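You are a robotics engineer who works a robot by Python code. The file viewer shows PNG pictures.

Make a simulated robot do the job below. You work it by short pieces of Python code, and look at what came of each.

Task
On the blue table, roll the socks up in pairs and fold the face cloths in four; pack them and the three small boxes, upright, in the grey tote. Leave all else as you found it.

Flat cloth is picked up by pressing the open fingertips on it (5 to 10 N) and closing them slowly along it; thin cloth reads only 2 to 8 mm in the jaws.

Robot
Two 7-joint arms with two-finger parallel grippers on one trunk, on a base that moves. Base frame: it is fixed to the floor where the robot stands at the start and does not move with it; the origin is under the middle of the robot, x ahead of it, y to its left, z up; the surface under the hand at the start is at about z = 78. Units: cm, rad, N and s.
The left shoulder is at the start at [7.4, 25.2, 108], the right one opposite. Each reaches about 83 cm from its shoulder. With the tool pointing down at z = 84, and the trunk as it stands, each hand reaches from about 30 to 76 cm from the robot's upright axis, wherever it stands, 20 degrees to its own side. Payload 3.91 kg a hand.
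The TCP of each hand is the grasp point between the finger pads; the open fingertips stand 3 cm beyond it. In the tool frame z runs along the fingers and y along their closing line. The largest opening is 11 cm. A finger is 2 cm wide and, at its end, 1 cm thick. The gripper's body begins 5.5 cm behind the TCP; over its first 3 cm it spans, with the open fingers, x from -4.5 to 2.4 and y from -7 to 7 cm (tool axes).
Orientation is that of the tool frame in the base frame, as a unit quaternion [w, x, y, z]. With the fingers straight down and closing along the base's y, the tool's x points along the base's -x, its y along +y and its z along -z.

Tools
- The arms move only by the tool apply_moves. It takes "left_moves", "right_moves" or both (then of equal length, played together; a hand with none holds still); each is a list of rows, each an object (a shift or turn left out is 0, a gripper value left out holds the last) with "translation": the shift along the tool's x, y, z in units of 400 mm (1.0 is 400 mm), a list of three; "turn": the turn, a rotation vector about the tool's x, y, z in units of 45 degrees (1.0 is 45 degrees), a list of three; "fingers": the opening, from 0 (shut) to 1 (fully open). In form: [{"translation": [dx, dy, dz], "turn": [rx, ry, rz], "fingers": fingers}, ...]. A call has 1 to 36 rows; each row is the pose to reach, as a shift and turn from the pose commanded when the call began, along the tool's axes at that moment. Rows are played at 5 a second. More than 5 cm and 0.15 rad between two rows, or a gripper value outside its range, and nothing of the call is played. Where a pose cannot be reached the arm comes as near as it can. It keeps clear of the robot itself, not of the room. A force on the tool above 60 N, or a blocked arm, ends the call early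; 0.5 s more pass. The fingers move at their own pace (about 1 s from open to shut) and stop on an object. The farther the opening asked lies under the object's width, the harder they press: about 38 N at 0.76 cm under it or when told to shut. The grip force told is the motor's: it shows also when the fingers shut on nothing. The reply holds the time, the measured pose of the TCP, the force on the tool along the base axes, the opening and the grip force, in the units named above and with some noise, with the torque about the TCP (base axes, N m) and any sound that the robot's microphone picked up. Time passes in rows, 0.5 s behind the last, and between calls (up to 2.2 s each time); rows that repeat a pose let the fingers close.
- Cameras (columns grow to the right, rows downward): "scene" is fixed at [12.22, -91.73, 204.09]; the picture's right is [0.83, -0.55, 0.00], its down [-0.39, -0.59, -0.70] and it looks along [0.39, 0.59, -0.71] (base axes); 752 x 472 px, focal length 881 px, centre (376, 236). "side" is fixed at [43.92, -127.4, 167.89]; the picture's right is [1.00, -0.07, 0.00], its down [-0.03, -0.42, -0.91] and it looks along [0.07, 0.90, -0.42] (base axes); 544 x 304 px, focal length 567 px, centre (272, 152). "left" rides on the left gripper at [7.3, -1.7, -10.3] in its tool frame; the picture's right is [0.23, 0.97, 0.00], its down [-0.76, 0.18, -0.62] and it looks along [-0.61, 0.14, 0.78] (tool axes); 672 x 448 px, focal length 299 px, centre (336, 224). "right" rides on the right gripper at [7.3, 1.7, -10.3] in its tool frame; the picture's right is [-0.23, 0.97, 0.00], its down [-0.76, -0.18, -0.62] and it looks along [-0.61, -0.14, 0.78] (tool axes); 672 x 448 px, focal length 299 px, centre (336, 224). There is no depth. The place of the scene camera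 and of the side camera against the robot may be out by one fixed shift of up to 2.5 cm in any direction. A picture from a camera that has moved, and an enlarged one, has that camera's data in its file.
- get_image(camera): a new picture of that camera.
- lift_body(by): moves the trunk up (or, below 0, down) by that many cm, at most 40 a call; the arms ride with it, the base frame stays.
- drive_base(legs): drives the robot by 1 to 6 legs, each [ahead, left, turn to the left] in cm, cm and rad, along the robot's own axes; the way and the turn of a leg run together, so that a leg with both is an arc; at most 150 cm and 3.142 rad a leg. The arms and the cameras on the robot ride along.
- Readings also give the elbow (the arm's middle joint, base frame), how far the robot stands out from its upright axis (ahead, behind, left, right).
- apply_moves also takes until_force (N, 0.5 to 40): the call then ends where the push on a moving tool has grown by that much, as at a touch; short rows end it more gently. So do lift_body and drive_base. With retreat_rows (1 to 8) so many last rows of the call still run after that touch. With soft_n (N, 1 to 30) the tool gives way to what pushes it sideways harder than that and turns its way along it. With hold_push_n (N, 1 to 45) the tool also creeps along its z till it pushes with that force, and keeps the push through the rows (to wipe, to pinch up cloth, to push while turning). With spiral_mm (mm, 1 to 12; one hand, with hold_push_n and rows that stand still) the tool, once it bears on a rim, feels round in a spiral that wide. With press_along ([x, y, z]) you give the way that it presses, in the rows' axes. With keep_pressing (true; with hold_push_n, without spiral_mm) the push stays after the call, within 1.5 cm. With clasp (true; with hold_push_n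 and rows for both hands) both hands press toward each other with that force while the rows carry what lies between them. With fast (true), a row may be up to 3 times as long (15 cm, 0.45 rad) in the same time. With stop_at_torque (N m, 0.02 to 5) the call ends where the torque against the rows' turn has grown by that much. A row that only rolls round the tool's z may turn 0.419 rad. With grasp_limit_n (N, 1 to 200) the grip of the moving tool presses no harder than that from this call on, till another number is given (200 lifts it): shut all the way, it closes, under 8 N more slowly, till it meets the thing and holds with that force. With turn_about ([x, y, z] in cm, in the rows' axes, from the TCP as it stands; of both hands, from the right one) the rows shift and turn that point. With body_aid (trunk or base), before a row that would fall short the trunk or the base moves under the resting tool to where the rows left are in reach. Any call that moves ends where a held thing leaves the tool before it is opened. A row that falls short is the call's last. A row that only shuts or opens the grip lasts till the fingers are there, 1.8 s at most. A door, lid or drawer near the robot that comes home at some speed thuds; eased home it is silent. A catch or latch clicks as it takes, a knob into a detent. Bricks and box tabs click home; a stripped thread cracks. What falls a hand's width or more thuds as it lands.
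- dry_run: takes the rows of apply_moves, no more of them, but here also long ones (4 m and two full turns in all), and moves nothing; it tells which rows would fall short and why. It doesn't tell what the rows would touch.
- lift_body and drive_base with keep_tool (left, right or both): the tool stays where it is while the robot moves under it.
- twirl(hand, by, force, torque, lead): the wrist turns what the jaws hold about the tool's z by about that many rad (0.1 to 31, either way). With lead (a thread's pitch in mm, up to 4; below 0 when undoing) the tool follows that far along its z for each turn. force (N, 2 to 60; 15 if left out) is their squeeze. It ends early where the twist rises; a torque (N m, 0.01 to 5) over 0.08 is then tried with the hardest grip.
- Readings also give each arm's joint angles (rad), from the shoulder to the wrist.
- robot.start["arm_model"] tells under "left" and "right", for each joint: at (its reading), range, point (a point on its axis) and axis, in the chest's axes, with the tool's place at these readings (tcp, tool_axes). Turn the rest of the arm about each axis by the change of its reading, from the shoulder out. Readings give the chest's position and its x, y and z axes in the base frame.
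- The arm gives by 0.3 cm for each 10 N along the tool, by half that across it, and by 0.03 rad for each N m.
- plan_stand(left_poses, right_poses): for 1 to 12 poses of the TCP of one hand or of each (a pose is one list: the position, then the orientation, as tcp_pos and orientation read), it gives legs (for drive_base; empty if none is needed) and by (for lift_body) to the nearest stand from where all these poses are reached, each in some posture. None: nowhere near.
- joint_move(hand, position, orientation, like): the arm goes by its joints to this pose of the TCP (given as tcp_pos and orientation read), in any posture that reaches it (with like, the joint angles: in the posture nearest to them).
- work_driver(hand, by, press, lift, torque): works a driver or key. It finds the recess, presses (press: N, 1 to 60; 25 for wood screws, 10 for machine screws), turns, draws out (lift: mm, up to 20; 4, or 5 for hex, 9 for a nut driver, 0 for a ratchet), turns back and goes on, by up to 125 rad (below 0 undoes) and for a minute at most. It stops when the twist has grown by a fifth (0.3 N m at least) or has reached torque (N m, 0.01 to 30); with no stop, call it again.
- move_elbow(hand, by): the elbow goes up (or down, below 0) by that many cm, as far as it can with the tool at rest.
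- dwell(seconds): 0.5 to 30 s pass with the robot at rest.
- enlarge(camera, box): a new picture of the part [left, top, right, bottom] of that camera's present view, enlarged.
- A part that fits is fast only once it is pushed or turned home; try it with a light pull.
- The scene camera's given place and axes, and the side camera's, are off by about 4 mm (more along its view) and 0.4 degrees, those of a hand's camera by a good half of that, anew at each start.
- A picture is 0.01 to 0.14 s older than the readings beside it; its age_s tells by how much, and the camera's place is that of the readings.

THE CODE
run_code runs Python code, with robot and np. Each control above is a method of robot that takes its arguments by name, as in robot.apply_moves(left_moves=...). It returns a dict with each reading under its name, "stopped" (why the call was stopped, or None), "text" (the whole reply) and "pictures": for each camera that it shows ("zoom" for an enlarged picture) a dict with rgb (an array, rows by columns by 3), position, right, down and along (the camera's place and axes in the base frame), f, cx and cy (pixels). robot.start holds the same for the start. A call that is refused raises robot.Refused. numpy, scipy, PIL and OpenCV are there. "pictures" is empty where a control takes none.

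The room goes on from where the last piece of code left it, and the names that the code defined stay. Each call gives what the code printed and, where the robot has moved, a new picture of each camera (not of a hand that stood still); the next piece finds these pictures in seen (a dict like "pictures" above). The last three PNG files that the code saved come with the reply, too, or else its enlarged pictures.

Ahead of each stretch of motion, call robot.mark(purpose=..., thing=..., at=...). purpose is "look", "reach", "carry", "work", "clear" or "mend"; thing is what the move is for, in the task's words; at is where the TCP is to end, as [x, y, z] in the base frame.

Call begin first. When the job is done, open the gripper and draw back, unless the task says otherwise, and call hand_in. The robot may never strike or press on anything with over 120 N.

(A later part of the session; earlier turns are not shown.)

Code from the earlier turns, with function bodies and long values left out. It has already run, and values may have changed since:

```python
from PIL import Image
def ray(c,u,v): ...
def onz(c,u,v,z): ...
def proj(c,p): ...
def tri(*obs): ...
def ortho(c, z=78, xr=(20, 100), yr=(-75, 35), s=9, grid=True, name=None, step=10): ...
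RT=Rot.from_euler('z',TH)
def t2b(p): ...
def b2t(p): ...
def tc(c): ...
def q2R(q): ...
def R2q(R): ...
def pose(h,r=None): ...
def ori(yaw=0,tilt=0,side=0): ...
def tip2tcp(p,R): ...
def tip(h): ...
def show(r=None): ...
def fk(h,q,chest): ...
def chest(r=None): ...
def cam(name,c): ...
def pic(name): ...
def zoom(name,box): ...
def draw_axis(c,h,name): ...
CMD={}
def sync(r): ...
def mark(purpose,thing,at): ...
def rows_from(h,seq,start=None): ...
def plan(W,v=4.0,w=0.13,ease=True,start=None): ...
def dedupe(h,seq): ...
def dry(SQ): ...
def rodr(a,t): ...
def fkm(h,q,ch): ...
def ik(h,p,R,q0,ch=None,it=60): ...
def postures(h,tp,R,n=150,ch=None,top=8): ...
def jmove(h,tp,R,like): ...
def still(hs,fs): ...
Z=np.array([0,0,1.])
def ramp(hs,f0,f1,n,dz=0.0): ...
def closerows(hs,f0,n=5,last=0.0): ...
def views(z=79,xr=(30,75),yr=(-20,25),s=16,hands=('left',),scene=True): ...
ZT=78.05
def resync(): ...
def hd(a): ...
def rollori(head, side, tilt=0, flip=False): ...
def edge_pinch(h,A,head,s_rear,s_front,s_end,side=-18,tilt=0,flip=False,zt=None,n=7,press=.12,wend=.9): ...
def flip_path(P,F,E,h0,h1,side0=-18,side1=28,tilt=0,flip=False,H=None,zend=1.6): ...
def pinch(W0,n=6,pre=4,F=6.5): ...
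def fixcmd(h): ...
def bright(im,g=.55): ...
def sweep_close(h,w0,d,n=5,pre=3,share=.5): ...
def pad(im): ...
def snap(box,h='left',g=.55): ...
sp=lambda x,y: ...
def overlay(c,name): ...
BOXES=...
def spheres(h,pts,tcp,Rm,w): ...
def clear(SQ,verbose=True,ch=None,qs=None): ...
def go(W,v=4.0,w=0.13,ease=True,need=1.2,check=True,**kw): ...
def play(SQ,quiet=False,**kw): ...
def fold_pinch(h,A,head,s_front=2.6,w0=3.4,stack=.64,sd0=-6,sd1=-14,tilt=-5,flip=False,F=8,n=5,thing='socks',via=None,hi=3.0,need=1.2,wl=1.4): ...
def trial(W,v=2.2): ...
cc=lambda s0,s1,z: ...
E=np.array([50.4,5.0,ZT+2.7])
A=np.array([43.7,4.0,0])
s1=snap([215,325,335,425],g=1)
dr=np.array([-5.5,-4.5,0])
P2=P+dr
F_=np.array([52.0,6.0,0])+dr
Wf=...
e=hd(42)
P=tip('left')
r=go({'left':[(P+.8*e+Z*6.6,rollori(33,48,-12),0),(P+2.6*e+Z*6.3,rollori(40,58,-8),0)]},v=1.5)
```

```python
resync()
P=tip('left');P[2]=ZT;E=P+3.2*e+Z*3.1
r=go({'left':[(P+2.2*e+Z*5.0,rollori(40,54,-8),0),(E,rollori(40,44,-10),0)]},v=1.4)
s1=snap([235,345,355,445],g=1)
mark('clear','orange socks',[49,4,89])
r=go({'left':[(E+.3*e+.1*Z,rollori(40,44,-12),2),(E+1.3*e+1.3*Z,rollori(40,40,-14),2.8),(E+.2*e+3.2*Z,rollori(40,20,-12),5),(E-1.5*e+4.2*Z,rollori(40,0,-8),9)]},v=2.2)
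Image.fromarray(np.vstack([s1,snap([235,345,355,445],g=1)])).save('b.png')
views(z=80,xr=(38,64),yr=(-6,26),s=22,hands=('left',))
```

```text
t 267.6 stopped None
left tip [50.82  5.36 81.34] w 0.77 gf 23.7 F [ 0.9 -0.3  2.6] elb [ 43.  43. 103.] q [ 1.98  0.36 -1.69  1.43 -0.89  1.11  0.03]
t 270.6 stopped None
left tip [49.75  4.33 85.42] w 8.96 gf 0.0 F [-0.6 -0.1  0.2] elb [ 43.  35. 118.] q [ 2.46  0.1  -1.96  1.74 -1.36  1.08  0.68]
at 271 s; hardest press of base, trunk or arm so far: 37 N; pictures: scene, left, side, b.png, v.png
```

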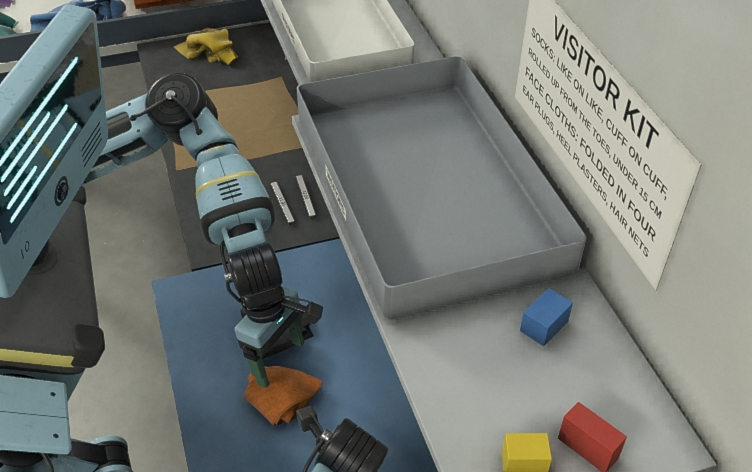

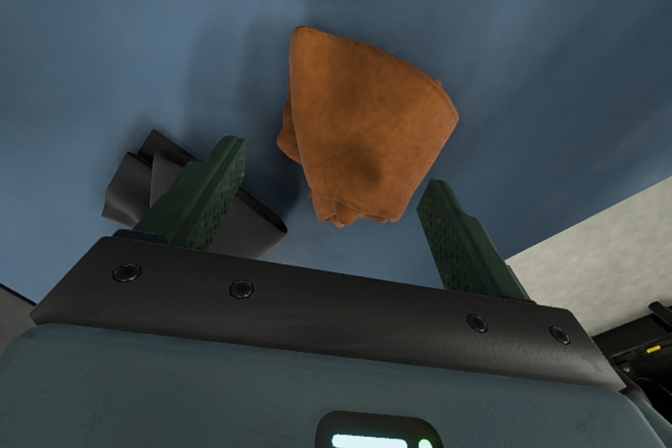

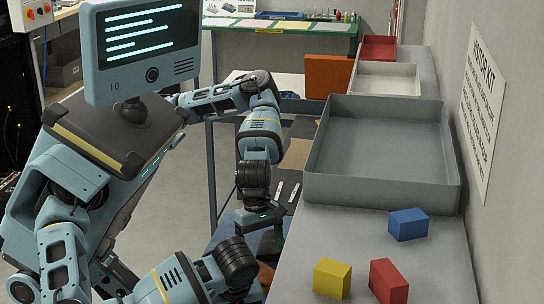

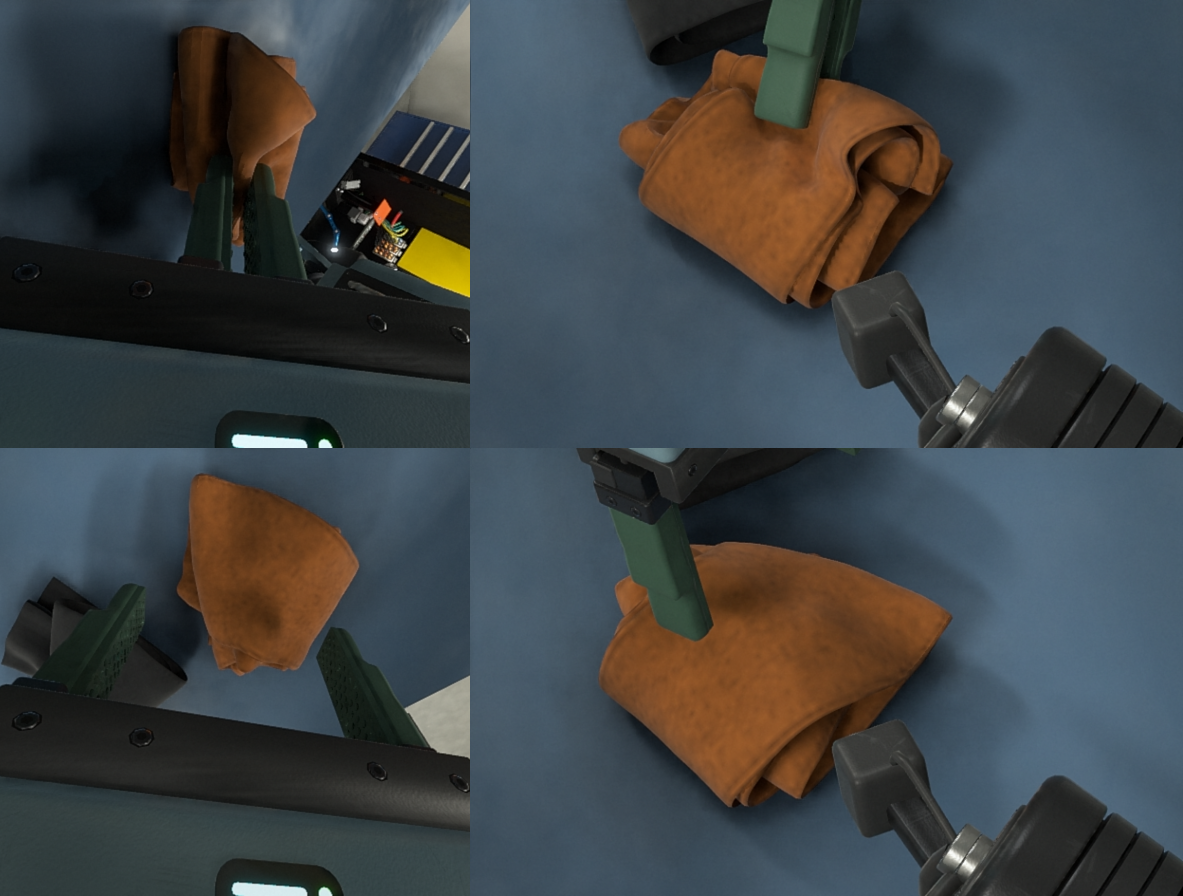

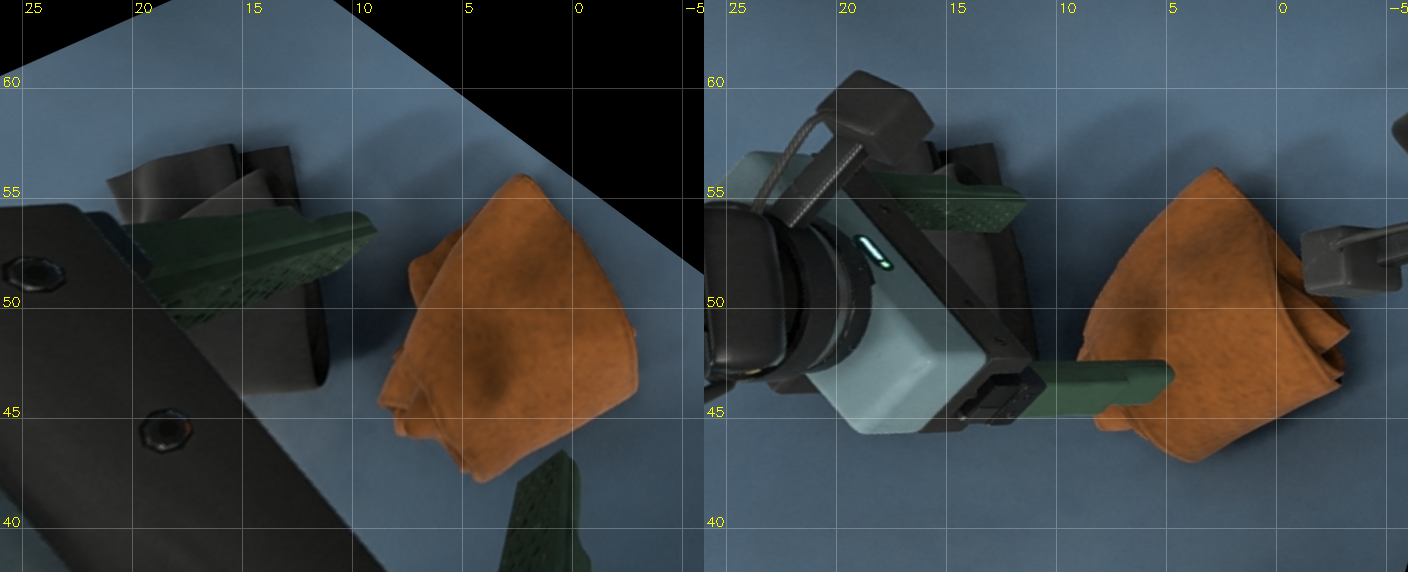

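```python
resync()
RL=ori(96,-35);RR=ori(-47,-35)
gL=np.array([51.25,16.0,ZT+.95]);gR=np.array([47.6,3.7,ZT+.75])
W={'left':[([50.5,11,86],ori(112,-22),11),(gL+[0,1,5.5],RL,11),(gL+[0,.5,3.5],RL,11),(gL,RL,11)],
   'right':[([48.5,-13,87],ori(-55,-25),8),(gR+[1,-3,6],RR,10.6),(gR+[.4,-.5,3.5],RR,10.6),(gR,RR,10.6)]}
mark('reach','sock rolls',tip2tcp(gL,RL))
r=go(W,v=3)
Image.fromarray(zoom('scene',[215,280,365,440])['rgb']).save('b.png')
```

```text
t 273.5 stopped None
left tip [51.24 15.95 79.01] w 10.96 gf 0.4 F [ 0.3 -0.8  2.3] elb [ 38.  55. 108.] q [ 2.17  0.73 -1.99  1.97 -1.47  0.61 -0.35]
right tip [47.65  3.75 78.71] w 10.61 gf 0.0 F [-0.6 -0.3  1.1] elb [ 37. -29.  91.] q [ 1.5   0.49 -1.05  1.68 -1.51  1.62 -1.26]
at 274 s; hardest press of base, trunk or arm so far: 37 N; pictures: scene, right, left, side, b.png
```

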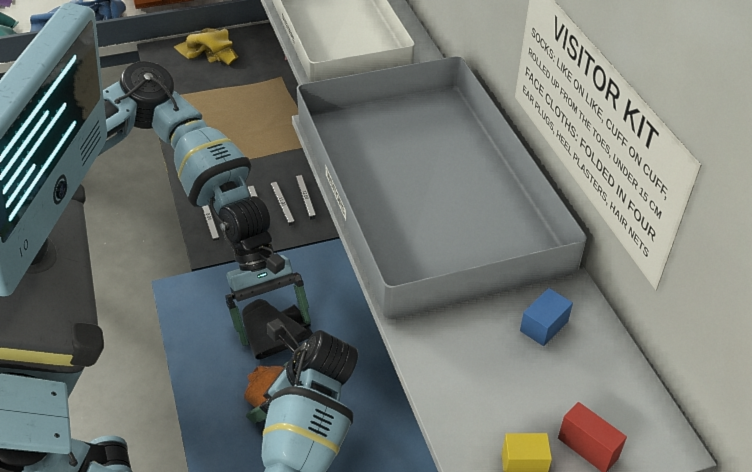

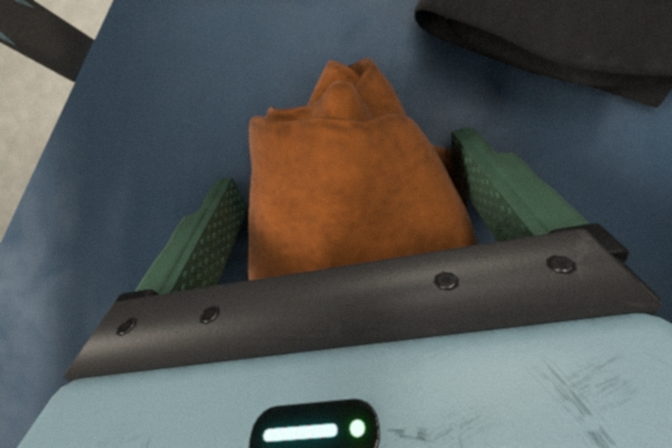

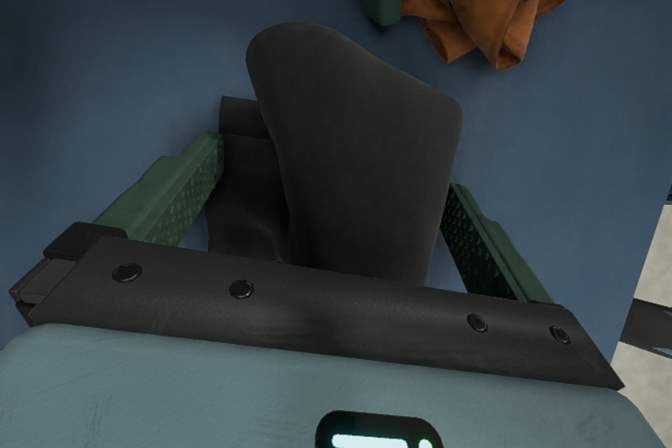

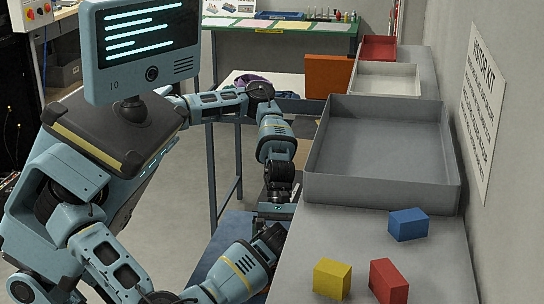

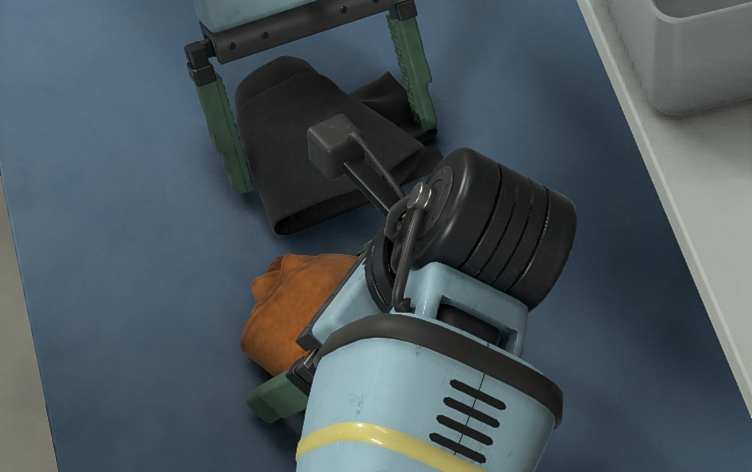

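```python
def squeeze(W0,w1,n):
    SQ={}
    for h,w in W0.items():
        p,R=CMD[h];x=R.apply([1,0,0])*[1,1,0];x/=np.linalg.norm(x)
        SQ[h]=[(p-x*.05*(k+1),R,w+(w1-w)*(k+1)/n) for k in range(n)]
    return play(SQ)
mark('reach','sock rolls',CMD['left'][0])
r=squeeze({'left':11,'right':10.6},3.8,8)
Image.fromarray(bright(zoom('scene',[215,280,365,440])['rgb'],.7)).save('b.png')
```

```text
t 278.2 stopped None
left tip [51.17 16.36 79.08] w 3.67 gf 1.9 F [ 0.5 -0.2  2.7] elb [ 38.  55. 108.] q [ 2.17  0.74 -1.98  1.97 -1.46  0.62 -0.36]
right tip [47.9   3.4  78.83] w 3.71 gf 2.4 F [ 0.  -0.1  1.7] elb [ 37. -29.  92.] q [ 1.5   0.5  -1.05  1.67 -1.5   1.63 -1.27]
at 279 s; hardest press of base, trunk or arm so far: 37 N; pictures: scene, right, left, side, b.png
```

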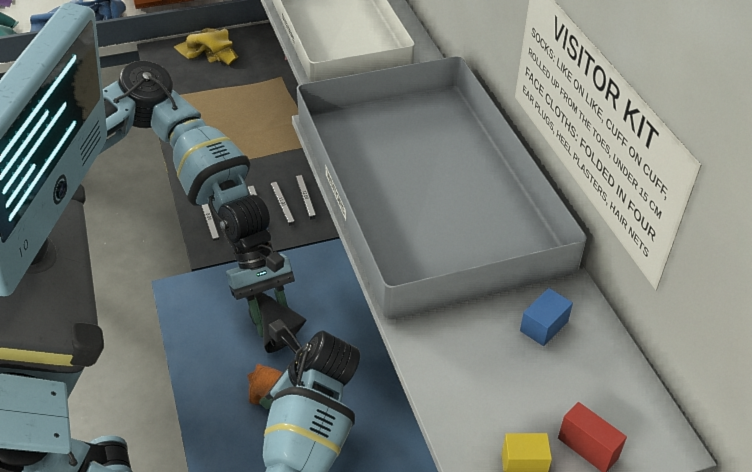

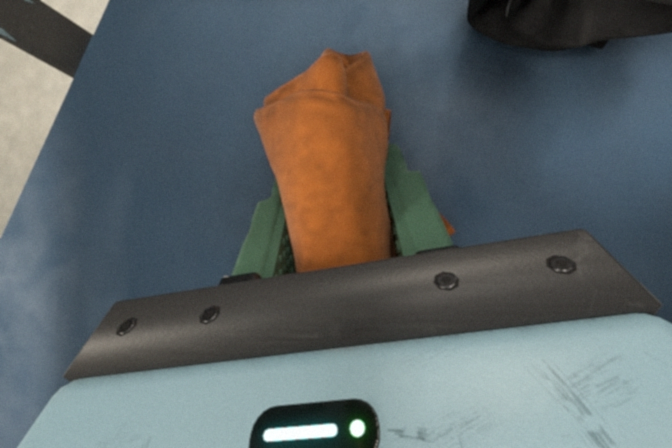

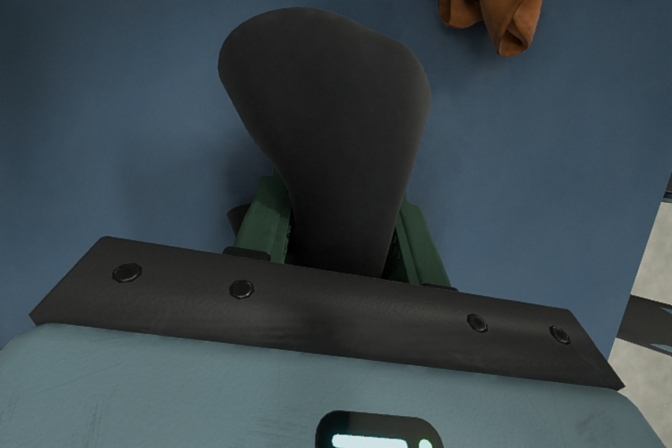

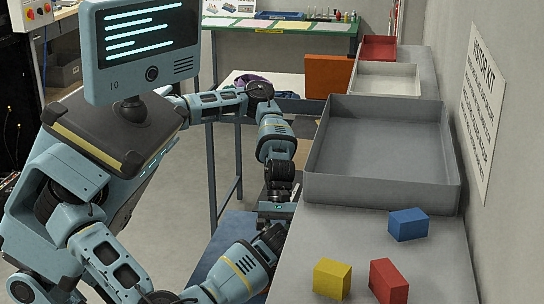

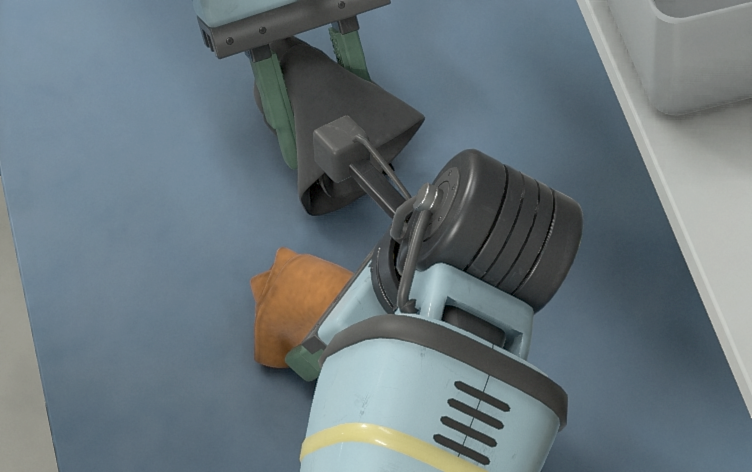

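```python
RL2=ori(179,-35);RR2=ori(-179,-35)
W={'left':[([51,16.6,81],RL,3.3),([50,18,88],ori(103,-35),3.3),([48.5,22,104],ori(140,-35),3.3),([49,25,123],RL2,3.3)],
   'right':[([47.8,3.2,81],RR,3.3),([46.5,1,88],ori(-68,-35),3.3),([47,-2,104],ori(-125,-35),3.3),([49,-3,123],RR2,3.3)]}
SQ=plan(W,v=3.6);clear(SQ);r=dry(SQ)
```

```text
clearance (7.1, 'left', 0, 'body', 'table', [53.0, 25.0, 85.0]) end q [ 2.97  0.67 -1.48  1.89 -1.31  1.73  1.24]
  clearance (5.6, 'right', 2, 'wrist', 'shelf', [53.0, -9.0, 104.0]) end q [ 2.65  0.5  -1.09  1.85 -1.5   2.01  1.33]
20 rows: every row is in reach
at 283 s; hardest press of base, trunk or arm so far: 37 N; pictures: scene, side
```

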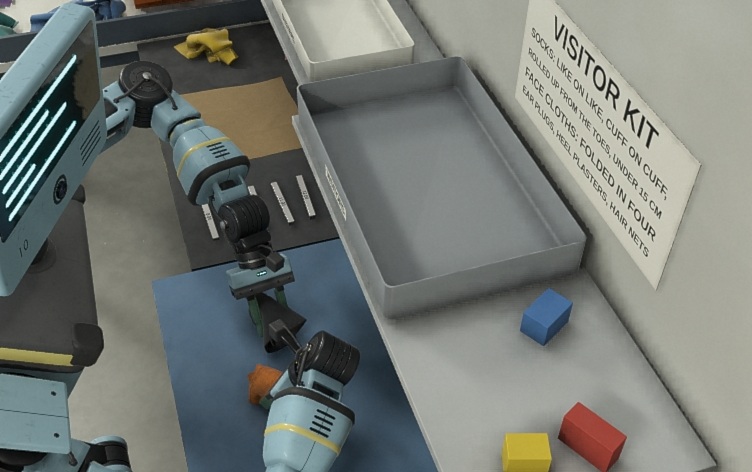

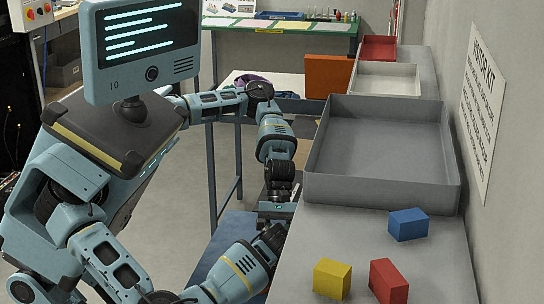

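```python
W['left'][-1]=([50,24.5,120],ori(172,-35),3.3);W['right'][-1]=([50,-3,120],ori(-170,-35),3.3)
W['left'].append(([62,25,125],RL2,3.3));W['right'].append(([62,-3,125],RR2,3.3))
mark('carry','sock rolls',tip2tcp([83,25,114.2],RL2))
r=go(W,v=3.6)
```

```text
['stopped in row 11 (right hand): the held thing left the tool; the commanded pose is now the measured one']
t 286.9 stopped stopped in row 11 (right hand): the held thing left the tool; the commanded pose is now the measured one
left tip [ 48.55  21.58 101.71] w 3.29 gf 1.2 F [-0.4 -0.  -0.4] elb [ 31.  60. 118.] q [ 2.63  0.95 -1.69  2.33 -1.52  1.09  0.68]
right tip [ 46.88  -1.7  101.73] w 3.36 gf 1.5 F [ 0.1 -0.3 -0.3] elb [ 36. -38. 103.] q [ 1.83  0.79 -0.78  2.28 -1.55  1.57  0.32]
Traceback (most recent call last):
  File "code84", line 5, in <module>
    r=go(W,v=3.6)
  File "code46", line 37, in go
    return play(SQ,**kw)
  File "code46", line 52, in play
    if r['stopped'] and 'until_force' not in kw: raise RuntimeError('stopped: '+str(r['stopped']))
                                                 ^^^^^^^^^^^^^^^^^^^^^^^^^^^^^^^^^^^^^^^^^^^^^^^^^
RuntimeError: stopped: stopped in row 11 (right hand): the held thing left the tool; the commanded pose is now the measured one
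at 287 s; hardest press of base, trunk or arm so far: 37 N; pictures: scene, right, left, side
```

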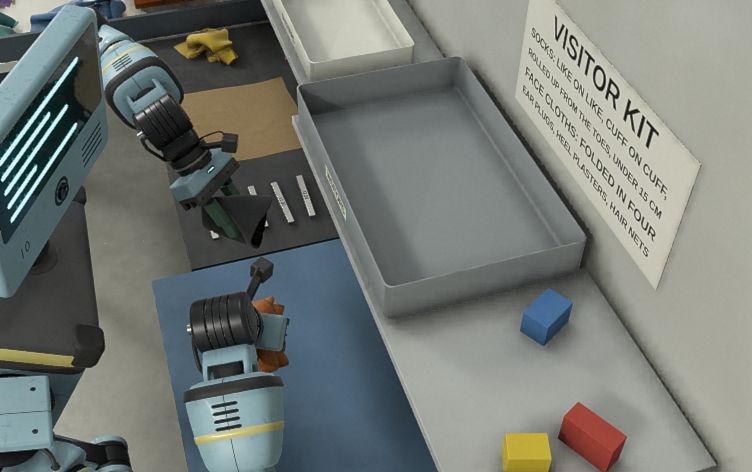

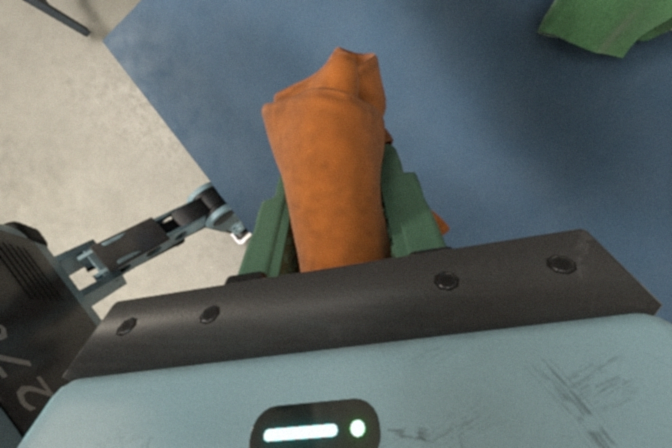

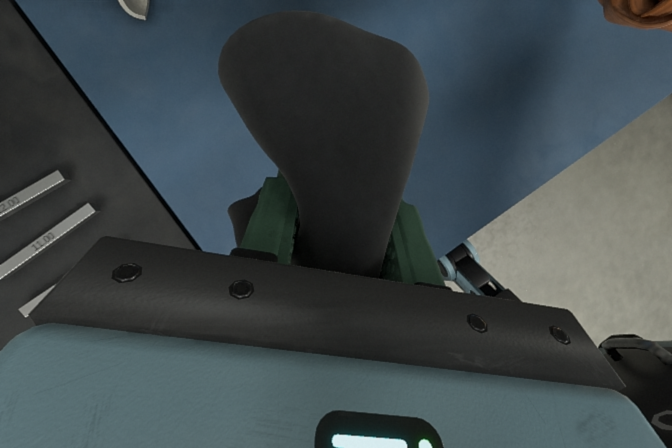

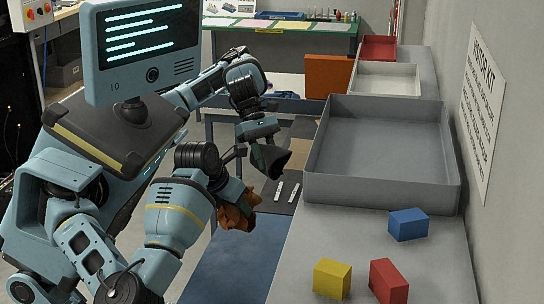

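```python
W={'left':[([48.5,22.3,106],ori(143,-35),2.6),([50,24.5,120],ori(172,-35),2.6),([62,25,125],RL2,2.6)],
   'right':[([47,-2.2,106],ori(-128,-35),2.6),([50,-3,120],ori(-170,-35),2.6),([62,-3,125],RR2,2.6)]}
r=go(W,v=3.6)
```

```text
t 294.4 stopped None
left tip [ 62.    24.98 125.08] w 2.45 gf 2.5 F [-0.9  0.2 -0.4] elb [ 36.  48. 127.] q [ 2.76  0.49 -1.4   1.41 -1.57  1.75  0.91]
right tip [ 61.92  -2.87 125.04] w 2.45 gf 3.6 F [0.3 0.1 0.1] elb [ 38. -26. 125.] q [ 2.66  0.39 -1.24  1.37 -1.69  1.84  0.94]
at 295 s; hardest press of base, trunk or arm so far: 37 N; pictures: scene, right, left, side
```

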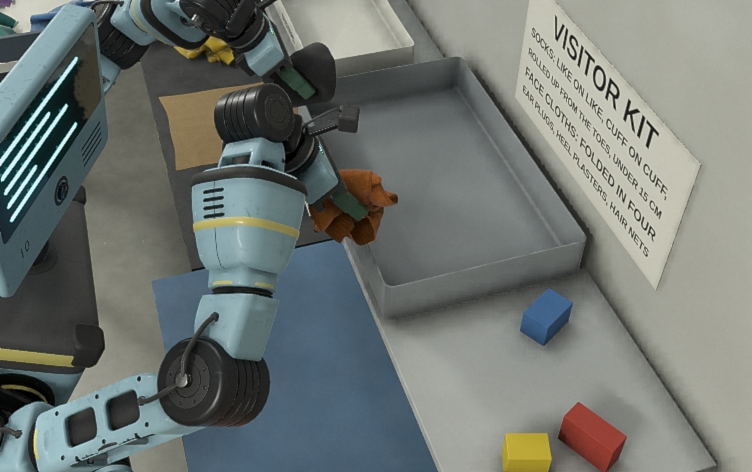

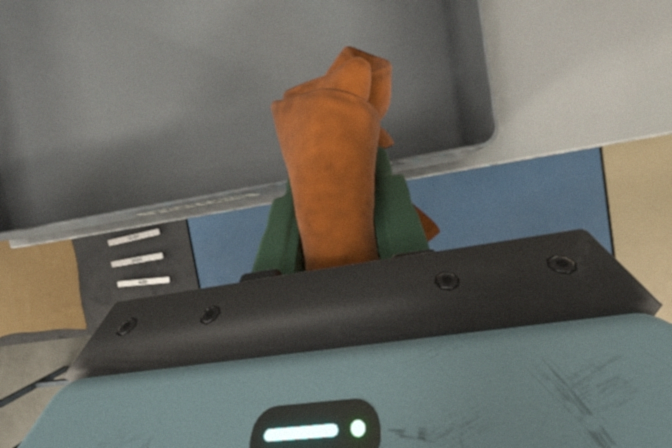

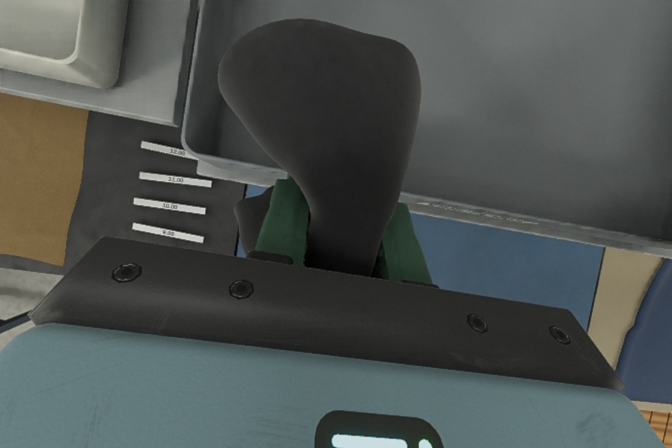

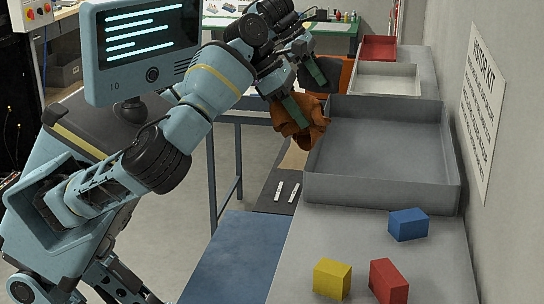

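```python
cl,cr=pic('left'),pic('right');S,D=pic('scene'),pic('side')
print('shelf corner',tri((cl,197,174),(cr,11,247)),tri((cl,197,174),(cr,11,247),(S,292,117)))
print('rim FR',tri((cr,493,138),(S,387,286)),tri((cr,493,138),(D,303,173)))
print('rim FL',tri((cl,184,150),(S,298,85)),tri((cl,184,150),(D,331,93)))
print('label',tri((cl,415,202),(cr,137,215)),tri((cl,540,223),(cr,265,195)))
for z in (110,112,119): print(z,onz(cr,672,134,z).round(1),onz(cr,400,180,z).round(1),onz(cl,600,250,z).round(1),onz(cl,205,0,z).round(1),onz(cr,478,0,z).round(1))
a=zoom('scene',[270,20,420,260]);b=zoom('side',[240,30,380,170]);c=zoom('side',[0,170,260,304])
```

```text
shelf corner (array([ 61.72,  35.88, 112.1 ]), array([0.35, 0.35])) (array([ 61.59,  36.12, 111.44]), array([0.19, 0.66, 0.5 ]))
rim FR (array([ 62.81, -12.53, 119.13]), array([0.29, 0.29])) (array([ 62.54, -12.83, 118.72]), array([0.62, 0.62]))
rim FL (array([ 62.58,  35.02, 118.1 ]), array([0.03, 0.03])) (array([ 62.33,  34.78, 118.62]), array([0.22, 0.22]))
label (array([ 62.4 ,  16.92, 115.43]), array([0.32, 0.32])) (array([ 62.32,   4.67, 115.33]), array([0.12, 0.12]))
110 [ 61.8 -30.6 110. ] [ 62.   -7.2 110. ] [ 60.8  -8.4 110. ] [ 77.3  38.  110. ] [ 76.8 -16.5 110. ]
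112 [ 61.7 -28.8 112. ] [ 61.9  -7.  112. ] [ 60.7  -6.  112. ] [ 76.1  37.3 112. ] [ 75.7 -15.7 112. ]
119 [ 61.4 -22.8 119. ] [ 61.5  -6.4 119. ] [ 60.6   2.1 119. ] [ 72.2  34.7 119. ] [ 71.9 -12.9 119. ]
at 301 s; hardest press of base, trunk or arm so far: 37 N; pictures: 431_zoom.png, 432_zoom.png, 433_zoom.png
```

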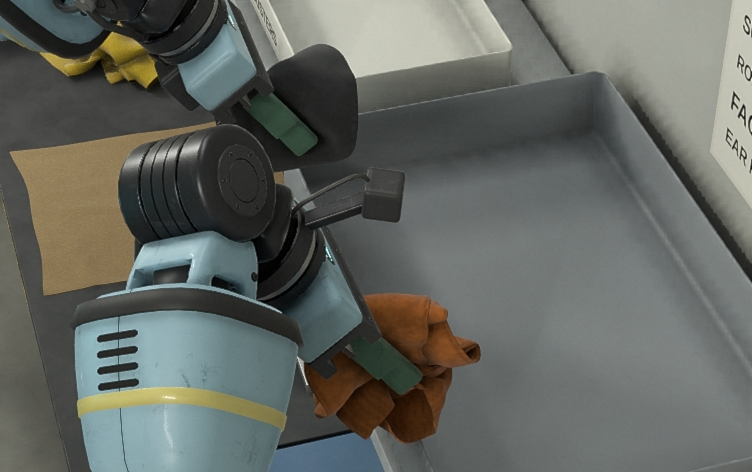

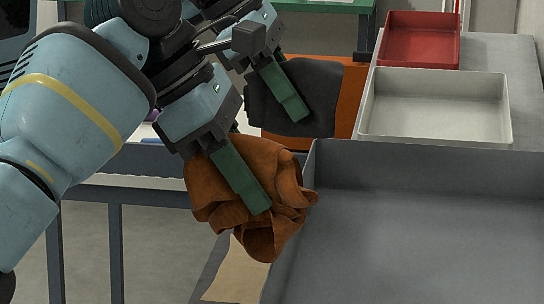

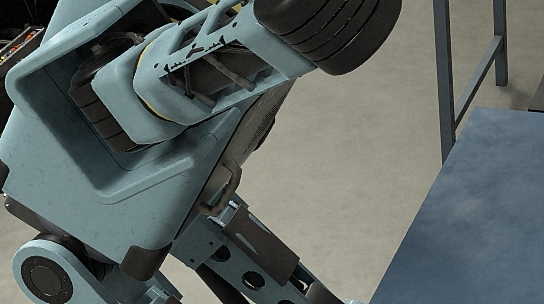

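```python
def onv(c,u,v,y):
    o,d=ray(c,u,v);return o+d*(y-o[1])/d[1]
for y in(-2,9.5):
    print(y,[onv(c,*p,y).round(0).tolist() for p in[(245,200),(298,258),(362,302),(240,165)]])
print(robot.plan_stand(left_poses=[list(t2b(tip2tcp([83.5,26,113.2],RL2)))+R2q(RT*RL2)],right_poses=[list(t2b(tip2tcp([83.5,-3,113.2],RR2)))+R2q(RT*RR2)])['text'])
BOXES.update({'shelf':([61,-48,110.0],[94,140,112.0]),'toteF':([62.2,-13,112],[63,35.1,118.8]),'toteB':([90.2,-13,112],[91.2,35.1,118.8]),'toteR':([62.2,-13,112],[91.2,-12.2,118.8]),'toteL':([62.2,34.2,112],[91.2,35.1,118.8])})
cp,cR=chest()
for du in(6,8,10):
    ch=(cp+[du,0,0],cR);st={h:(CMD[h][0]+[du,0,0],CMD[h][1]) for h in CMD}
    W={'left':[([80,25,122],RL2,2.6),([83.5,25.5,113.2],RL2,2.6)],'right':[([80,-5,123],RR2,2.6),([83.5,-2,113.2],RR2,2.6)]}
    print(du);clear(plan(W,start=st),ch=ch)
```

```text
-2 [[15.0, -2.0, 86.0], [21.0, -2.0, 78.0], [28.0, -2.0, 73.0], [15.0, -2.0, 91.0]]
9.5 [[8.0, 10.0, 77.0], [15.0, 10.0, 69.0], [23.0, 9.0, 63.0], [8.0, 10.0, 82.0]]
legs: [[22.5, -7.5, 0.0]]
by: 0.0
6
  clearance (1.6, 'left', 7, 'body', 'toteL', [77.0, 33.0, 119.0]) end q [ 2.5   0.33 -1.51  1.   -1.73  1.44  0.66]
  clearance (0.8, 'right', 7, 'fore', 'toteF', [62.0, -11.0, 126.0]) end q [ 2.44  0.21 -1.37  0.92 -1.87  1.51  0.68]
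8
  clearance (1.6, 'left', 6, 'body', 'toteL', [77.0, 33.0, 119.0]) end q [ 2.51  0.39 -1.51  1.13 -1.73  1.46  0.74]
  clearance (0.8, 'right', 6, 'fore', 'toteR', [62.0, -12.0, 126.0]) end q [ 2.44  0.26 -1.37  1.06 -1.87  1.54  0.76]
10
  clearance (1.6, 'left', 6, 'body', 'toteL', [77.0, 33.0, 119.0]) end q [ 2.53  0.44 -1.51  1.25 -1.73  1.48  0.8 ]
  clearance (0.8, 'right', 6, 'fore', 'toteR', [63.0, -13.0, 126.0]) end q [ 2.44  0.31 -1.36  1.19 -1.86  1.57  0.83]
at 304 s; hardest press of base, trunk or arm so far: 37 N; pictures: scene, side
```

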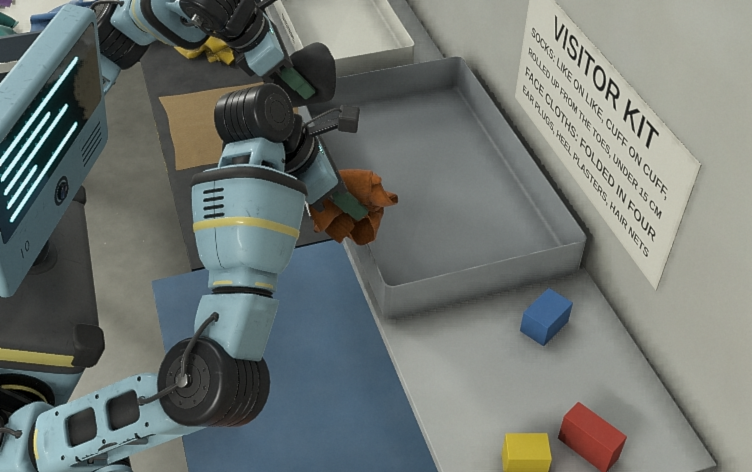

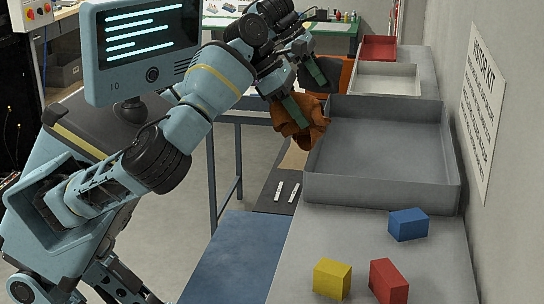

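```python
r=robot.drive_base(legs=[[7,0,0]]);sync(r);print(r['stopped'],b2t([*r['robot x, y, heading'][:2],0]),r['robot x, y, heading'])
RL3=ori(180,-29);RR3=ori(180,-29)
W={'left':[([79,27,123.5],ori(180,-31),2.6),([83.5,27.3,118],RL3,2.6),([83.7,26.3,114.6],RL3,2.6)],
   'right':[([79,-6,124],ori(180,-31),2.6),([83.3,-6.3,118.3],RR3,2.6),([83.5,-3.5,114.6],RR3,2.6)]}
r=go(W,v=3)
a=zoom('scene',[380,50,600,290])
```

```text
None [11.15348085  9.65152656  0.        ] [13.36, 6.25, -0.277]
t 308.8 stopped None
left tip [ 83.77  26.23 114.57] w 2.45 gf 2.4 F [-0.9  0.   0.3] elb [ 48.  40. 121.] q [ 2.53  0.26 -1.49  0.82 -1.68  1.55  0.56]
right tip [ 83.49  -3.53 114.61] w 2.45 gf 3.2 F [ 0.1 -0.1  0.1] elb [ 49. -18. 120.] q [ 2.48  0.16 -1.36  0.76 -1.8   1.6   0.58]
at 310 s; hardest press of base, trunk or arm so far: 37 N; pictures: scene, right, left, side, 439_zoom.png
```

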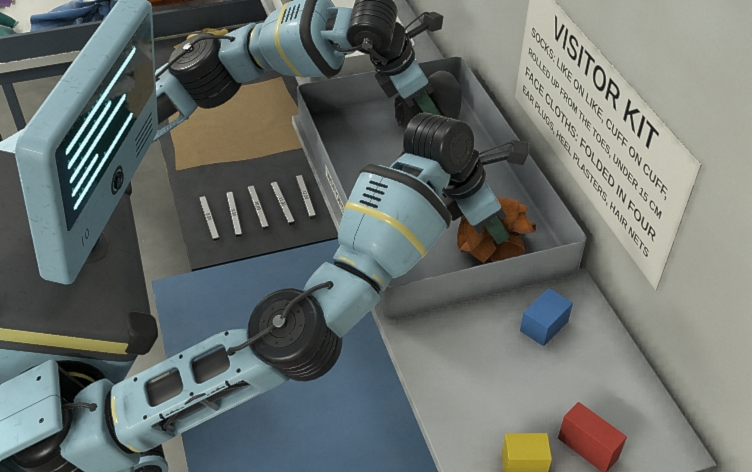

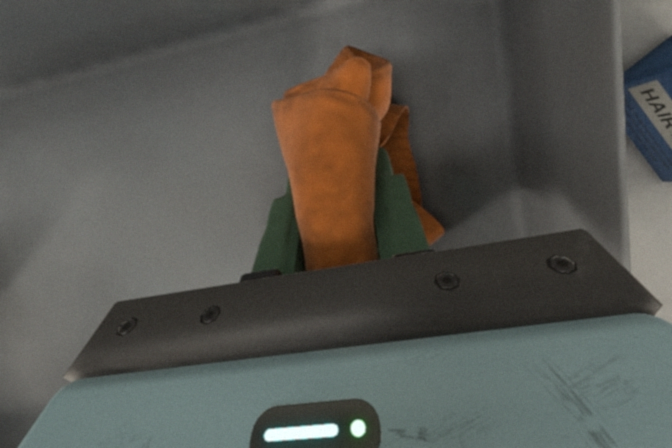

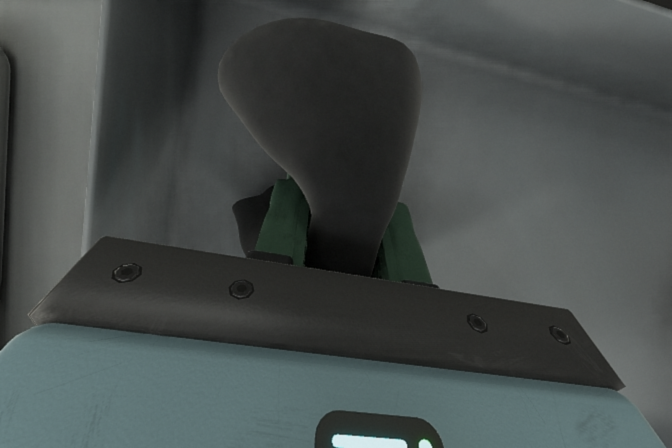

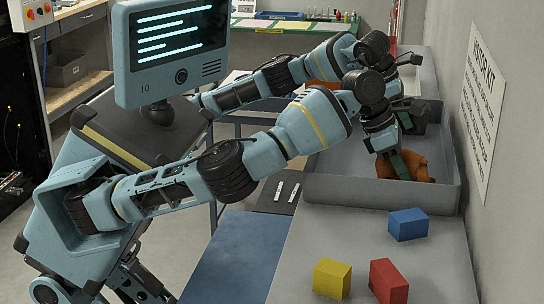

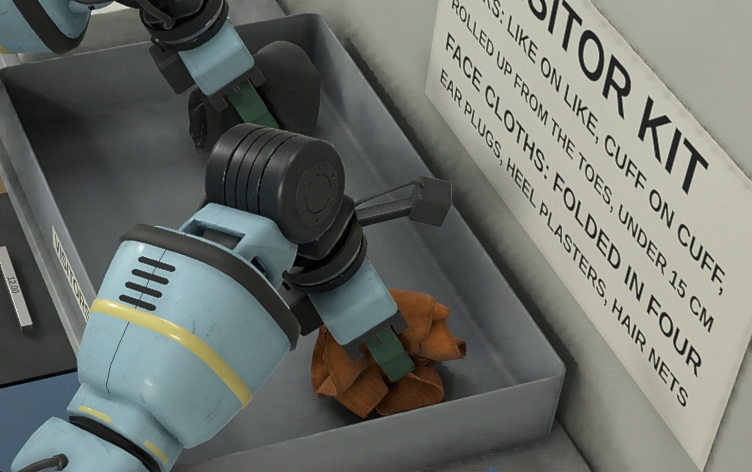

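```python
resync()
W={'left':[([83.7,25.9,113.2],RL3,2.6)],'right':[([83.5,-3.0,113.2],RR3,2.6)]}
r=go(W,v=.7,until_force=3)
mark('clear','sock rolls',CMD['left'][0]+[-3,0,8])
tL,tR=tip('left'),tip('right')
W={'left':[(tL+[-.1,0,.2],RL3,5),(tL+[-.3,0,.5],RL3,8.5)],'right':[(tR+[-.1,0,.2],RR3,5),(tR+[-.3,0,.5],RR3,8.5)]}
SQ={h:[(tip2tcp(t+np.array([-.06,0,.07])*(k+1),R),R,2.6+(8.6-2.6)*(k+1)/6) for k in range(6)] for h,t,R in(('left',tL,RL3),('right',tR,RR3))}
r=play(SQ)
a=zoom('scene',[380,50,600,290])
```

```text
["stopped in row 4 (right hand): the force on the tool changed by as much as was asked; the commanded pose now lies on the row's line, as far along as the tool got"]
t 314.8 stopped stopped in row 4 (right hand): the force on the tool changed by as much as was asked; the commanded pose now lies on the row's line, as far along as the tool got
left tip [ 83.62  25.97 113.75] w 2.45 gf 2.5 F [-0.7 -0.1  0.6] elb [ 49.  40. 121.] q [ 2.52  0.26 -1.49  0.85 -1.68  1.55  0.58]
right tip [ 83.49  -3.13 113.75] w 2.45 gf 3.7 F [ 0.  -0.1  2. ] elb [ 49. -18. 120.] q [ 2.47  0.16 -1.36  0.79 -1.81  1.59  0.61]
t 316.8 stopped None
left tip [ 83.24  25.99 114.09] w 8.57 gf 0.0 F [-1.   0.1  0. ] elb [ 49.  41. 121.] q [ 2.52  0.27 -1.49  0.87 -1.68  1.56  0.59]
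right tip [ 83.15  -3.11 114.09] w 8.57 gf 0.1 F [ 0.2 -0.1  0.4] elb [ 49. -19. 120.] q [ 2.48  0.17 -1.36  0.81 -1.8   1.6   0.61]
at 318 s; hardest press of base, trunk or arm so far: 37 N; pictures: scene, right, left, side, 444_zoom.png
```

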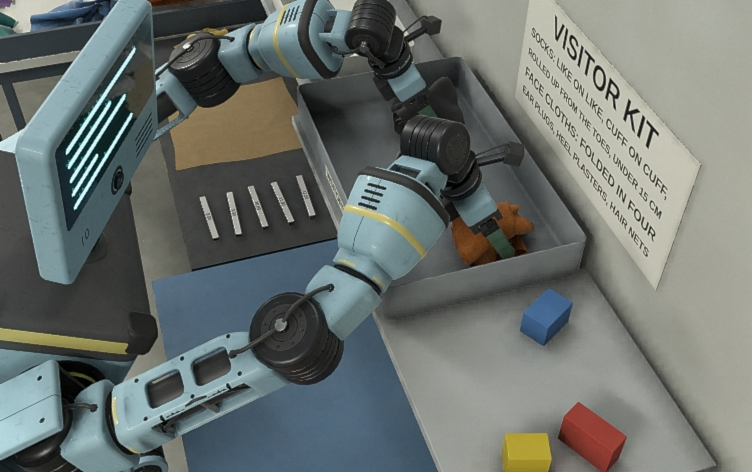

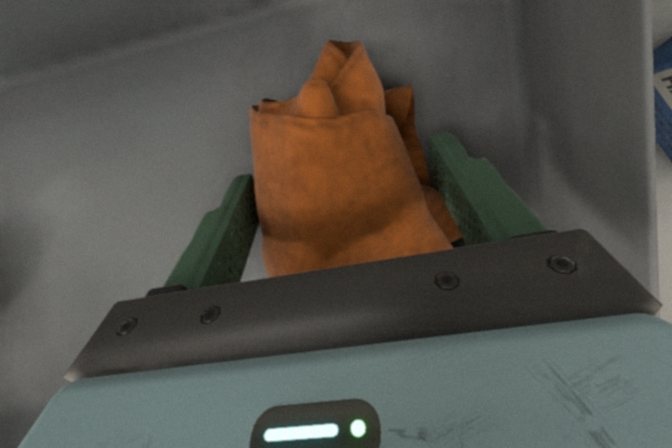

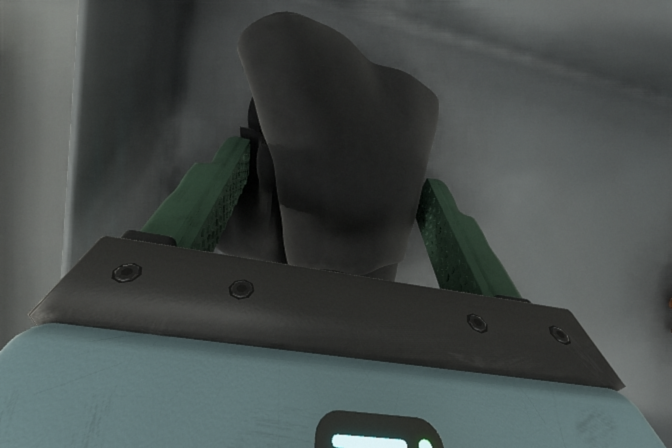

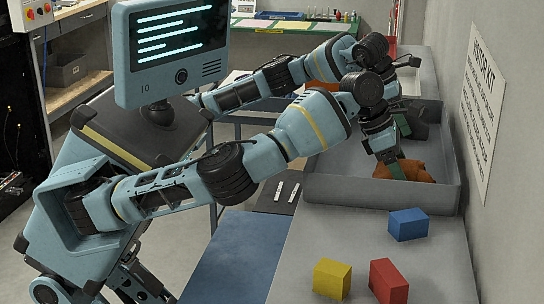

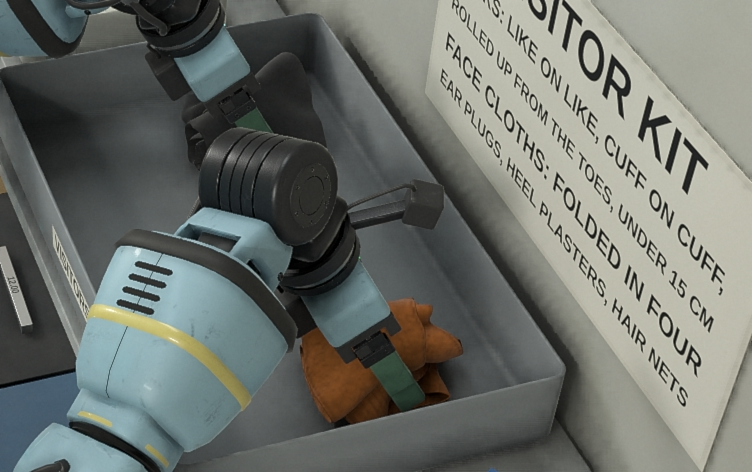

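```python
tL,tR=tip('left'),tip('right');resync()
W={'left':[(tL+[-.6,0,1.2],RL3,10.2),(tL+[-2.5,0,5.5],RL3,10.2),([76,24,127],ori(180,-33),10)],'right':[(tR+[-.6,0,1.2],RR3,10.2),(tR+[-2.5,0,5.5],RR3,10.2),([76,-4,127],ori(180,-33),10)]}
r=go(W,v=3)
cl,cr=pic('left'),pic('right')
a=ortho(cl,z=114,xr=(60,95),yr=(5,40),s=18,step=5);b=ortho(cr,z=114,xr=(60,95),yr=(-45,10),s=18,step=5)
Image.fromarray(bright(np.hstack([a,b]),.7)).save('v.png')
Image.fromarray(bright(zoom('scene',[380,50,600,290])['rgb'],.7)).save('b.png')
```

```text
t 320.0 stopped None
left tip [ 75.98  24.   127.01] w 10.15 gf 0.0 F [-0.9  0.   0.1] elb [ 45.  40. 128.] q [ 2.74  0.25 -1.42  0.91 -1.64  1.74  0.66]
right tip [ 76.08  -4.03 126.98] w 10.18 gf 0.0 F [0.3 0.1 0.6] elb [ 46. -20. 126.] q [ 2.69  0.21 -1.3   0.88 -1.75  1.78  0.65]
at 320 s; hardest press of base, trunk or arm so far: 37 N; pictures: scene, right, left, side, v.png, b.png
```

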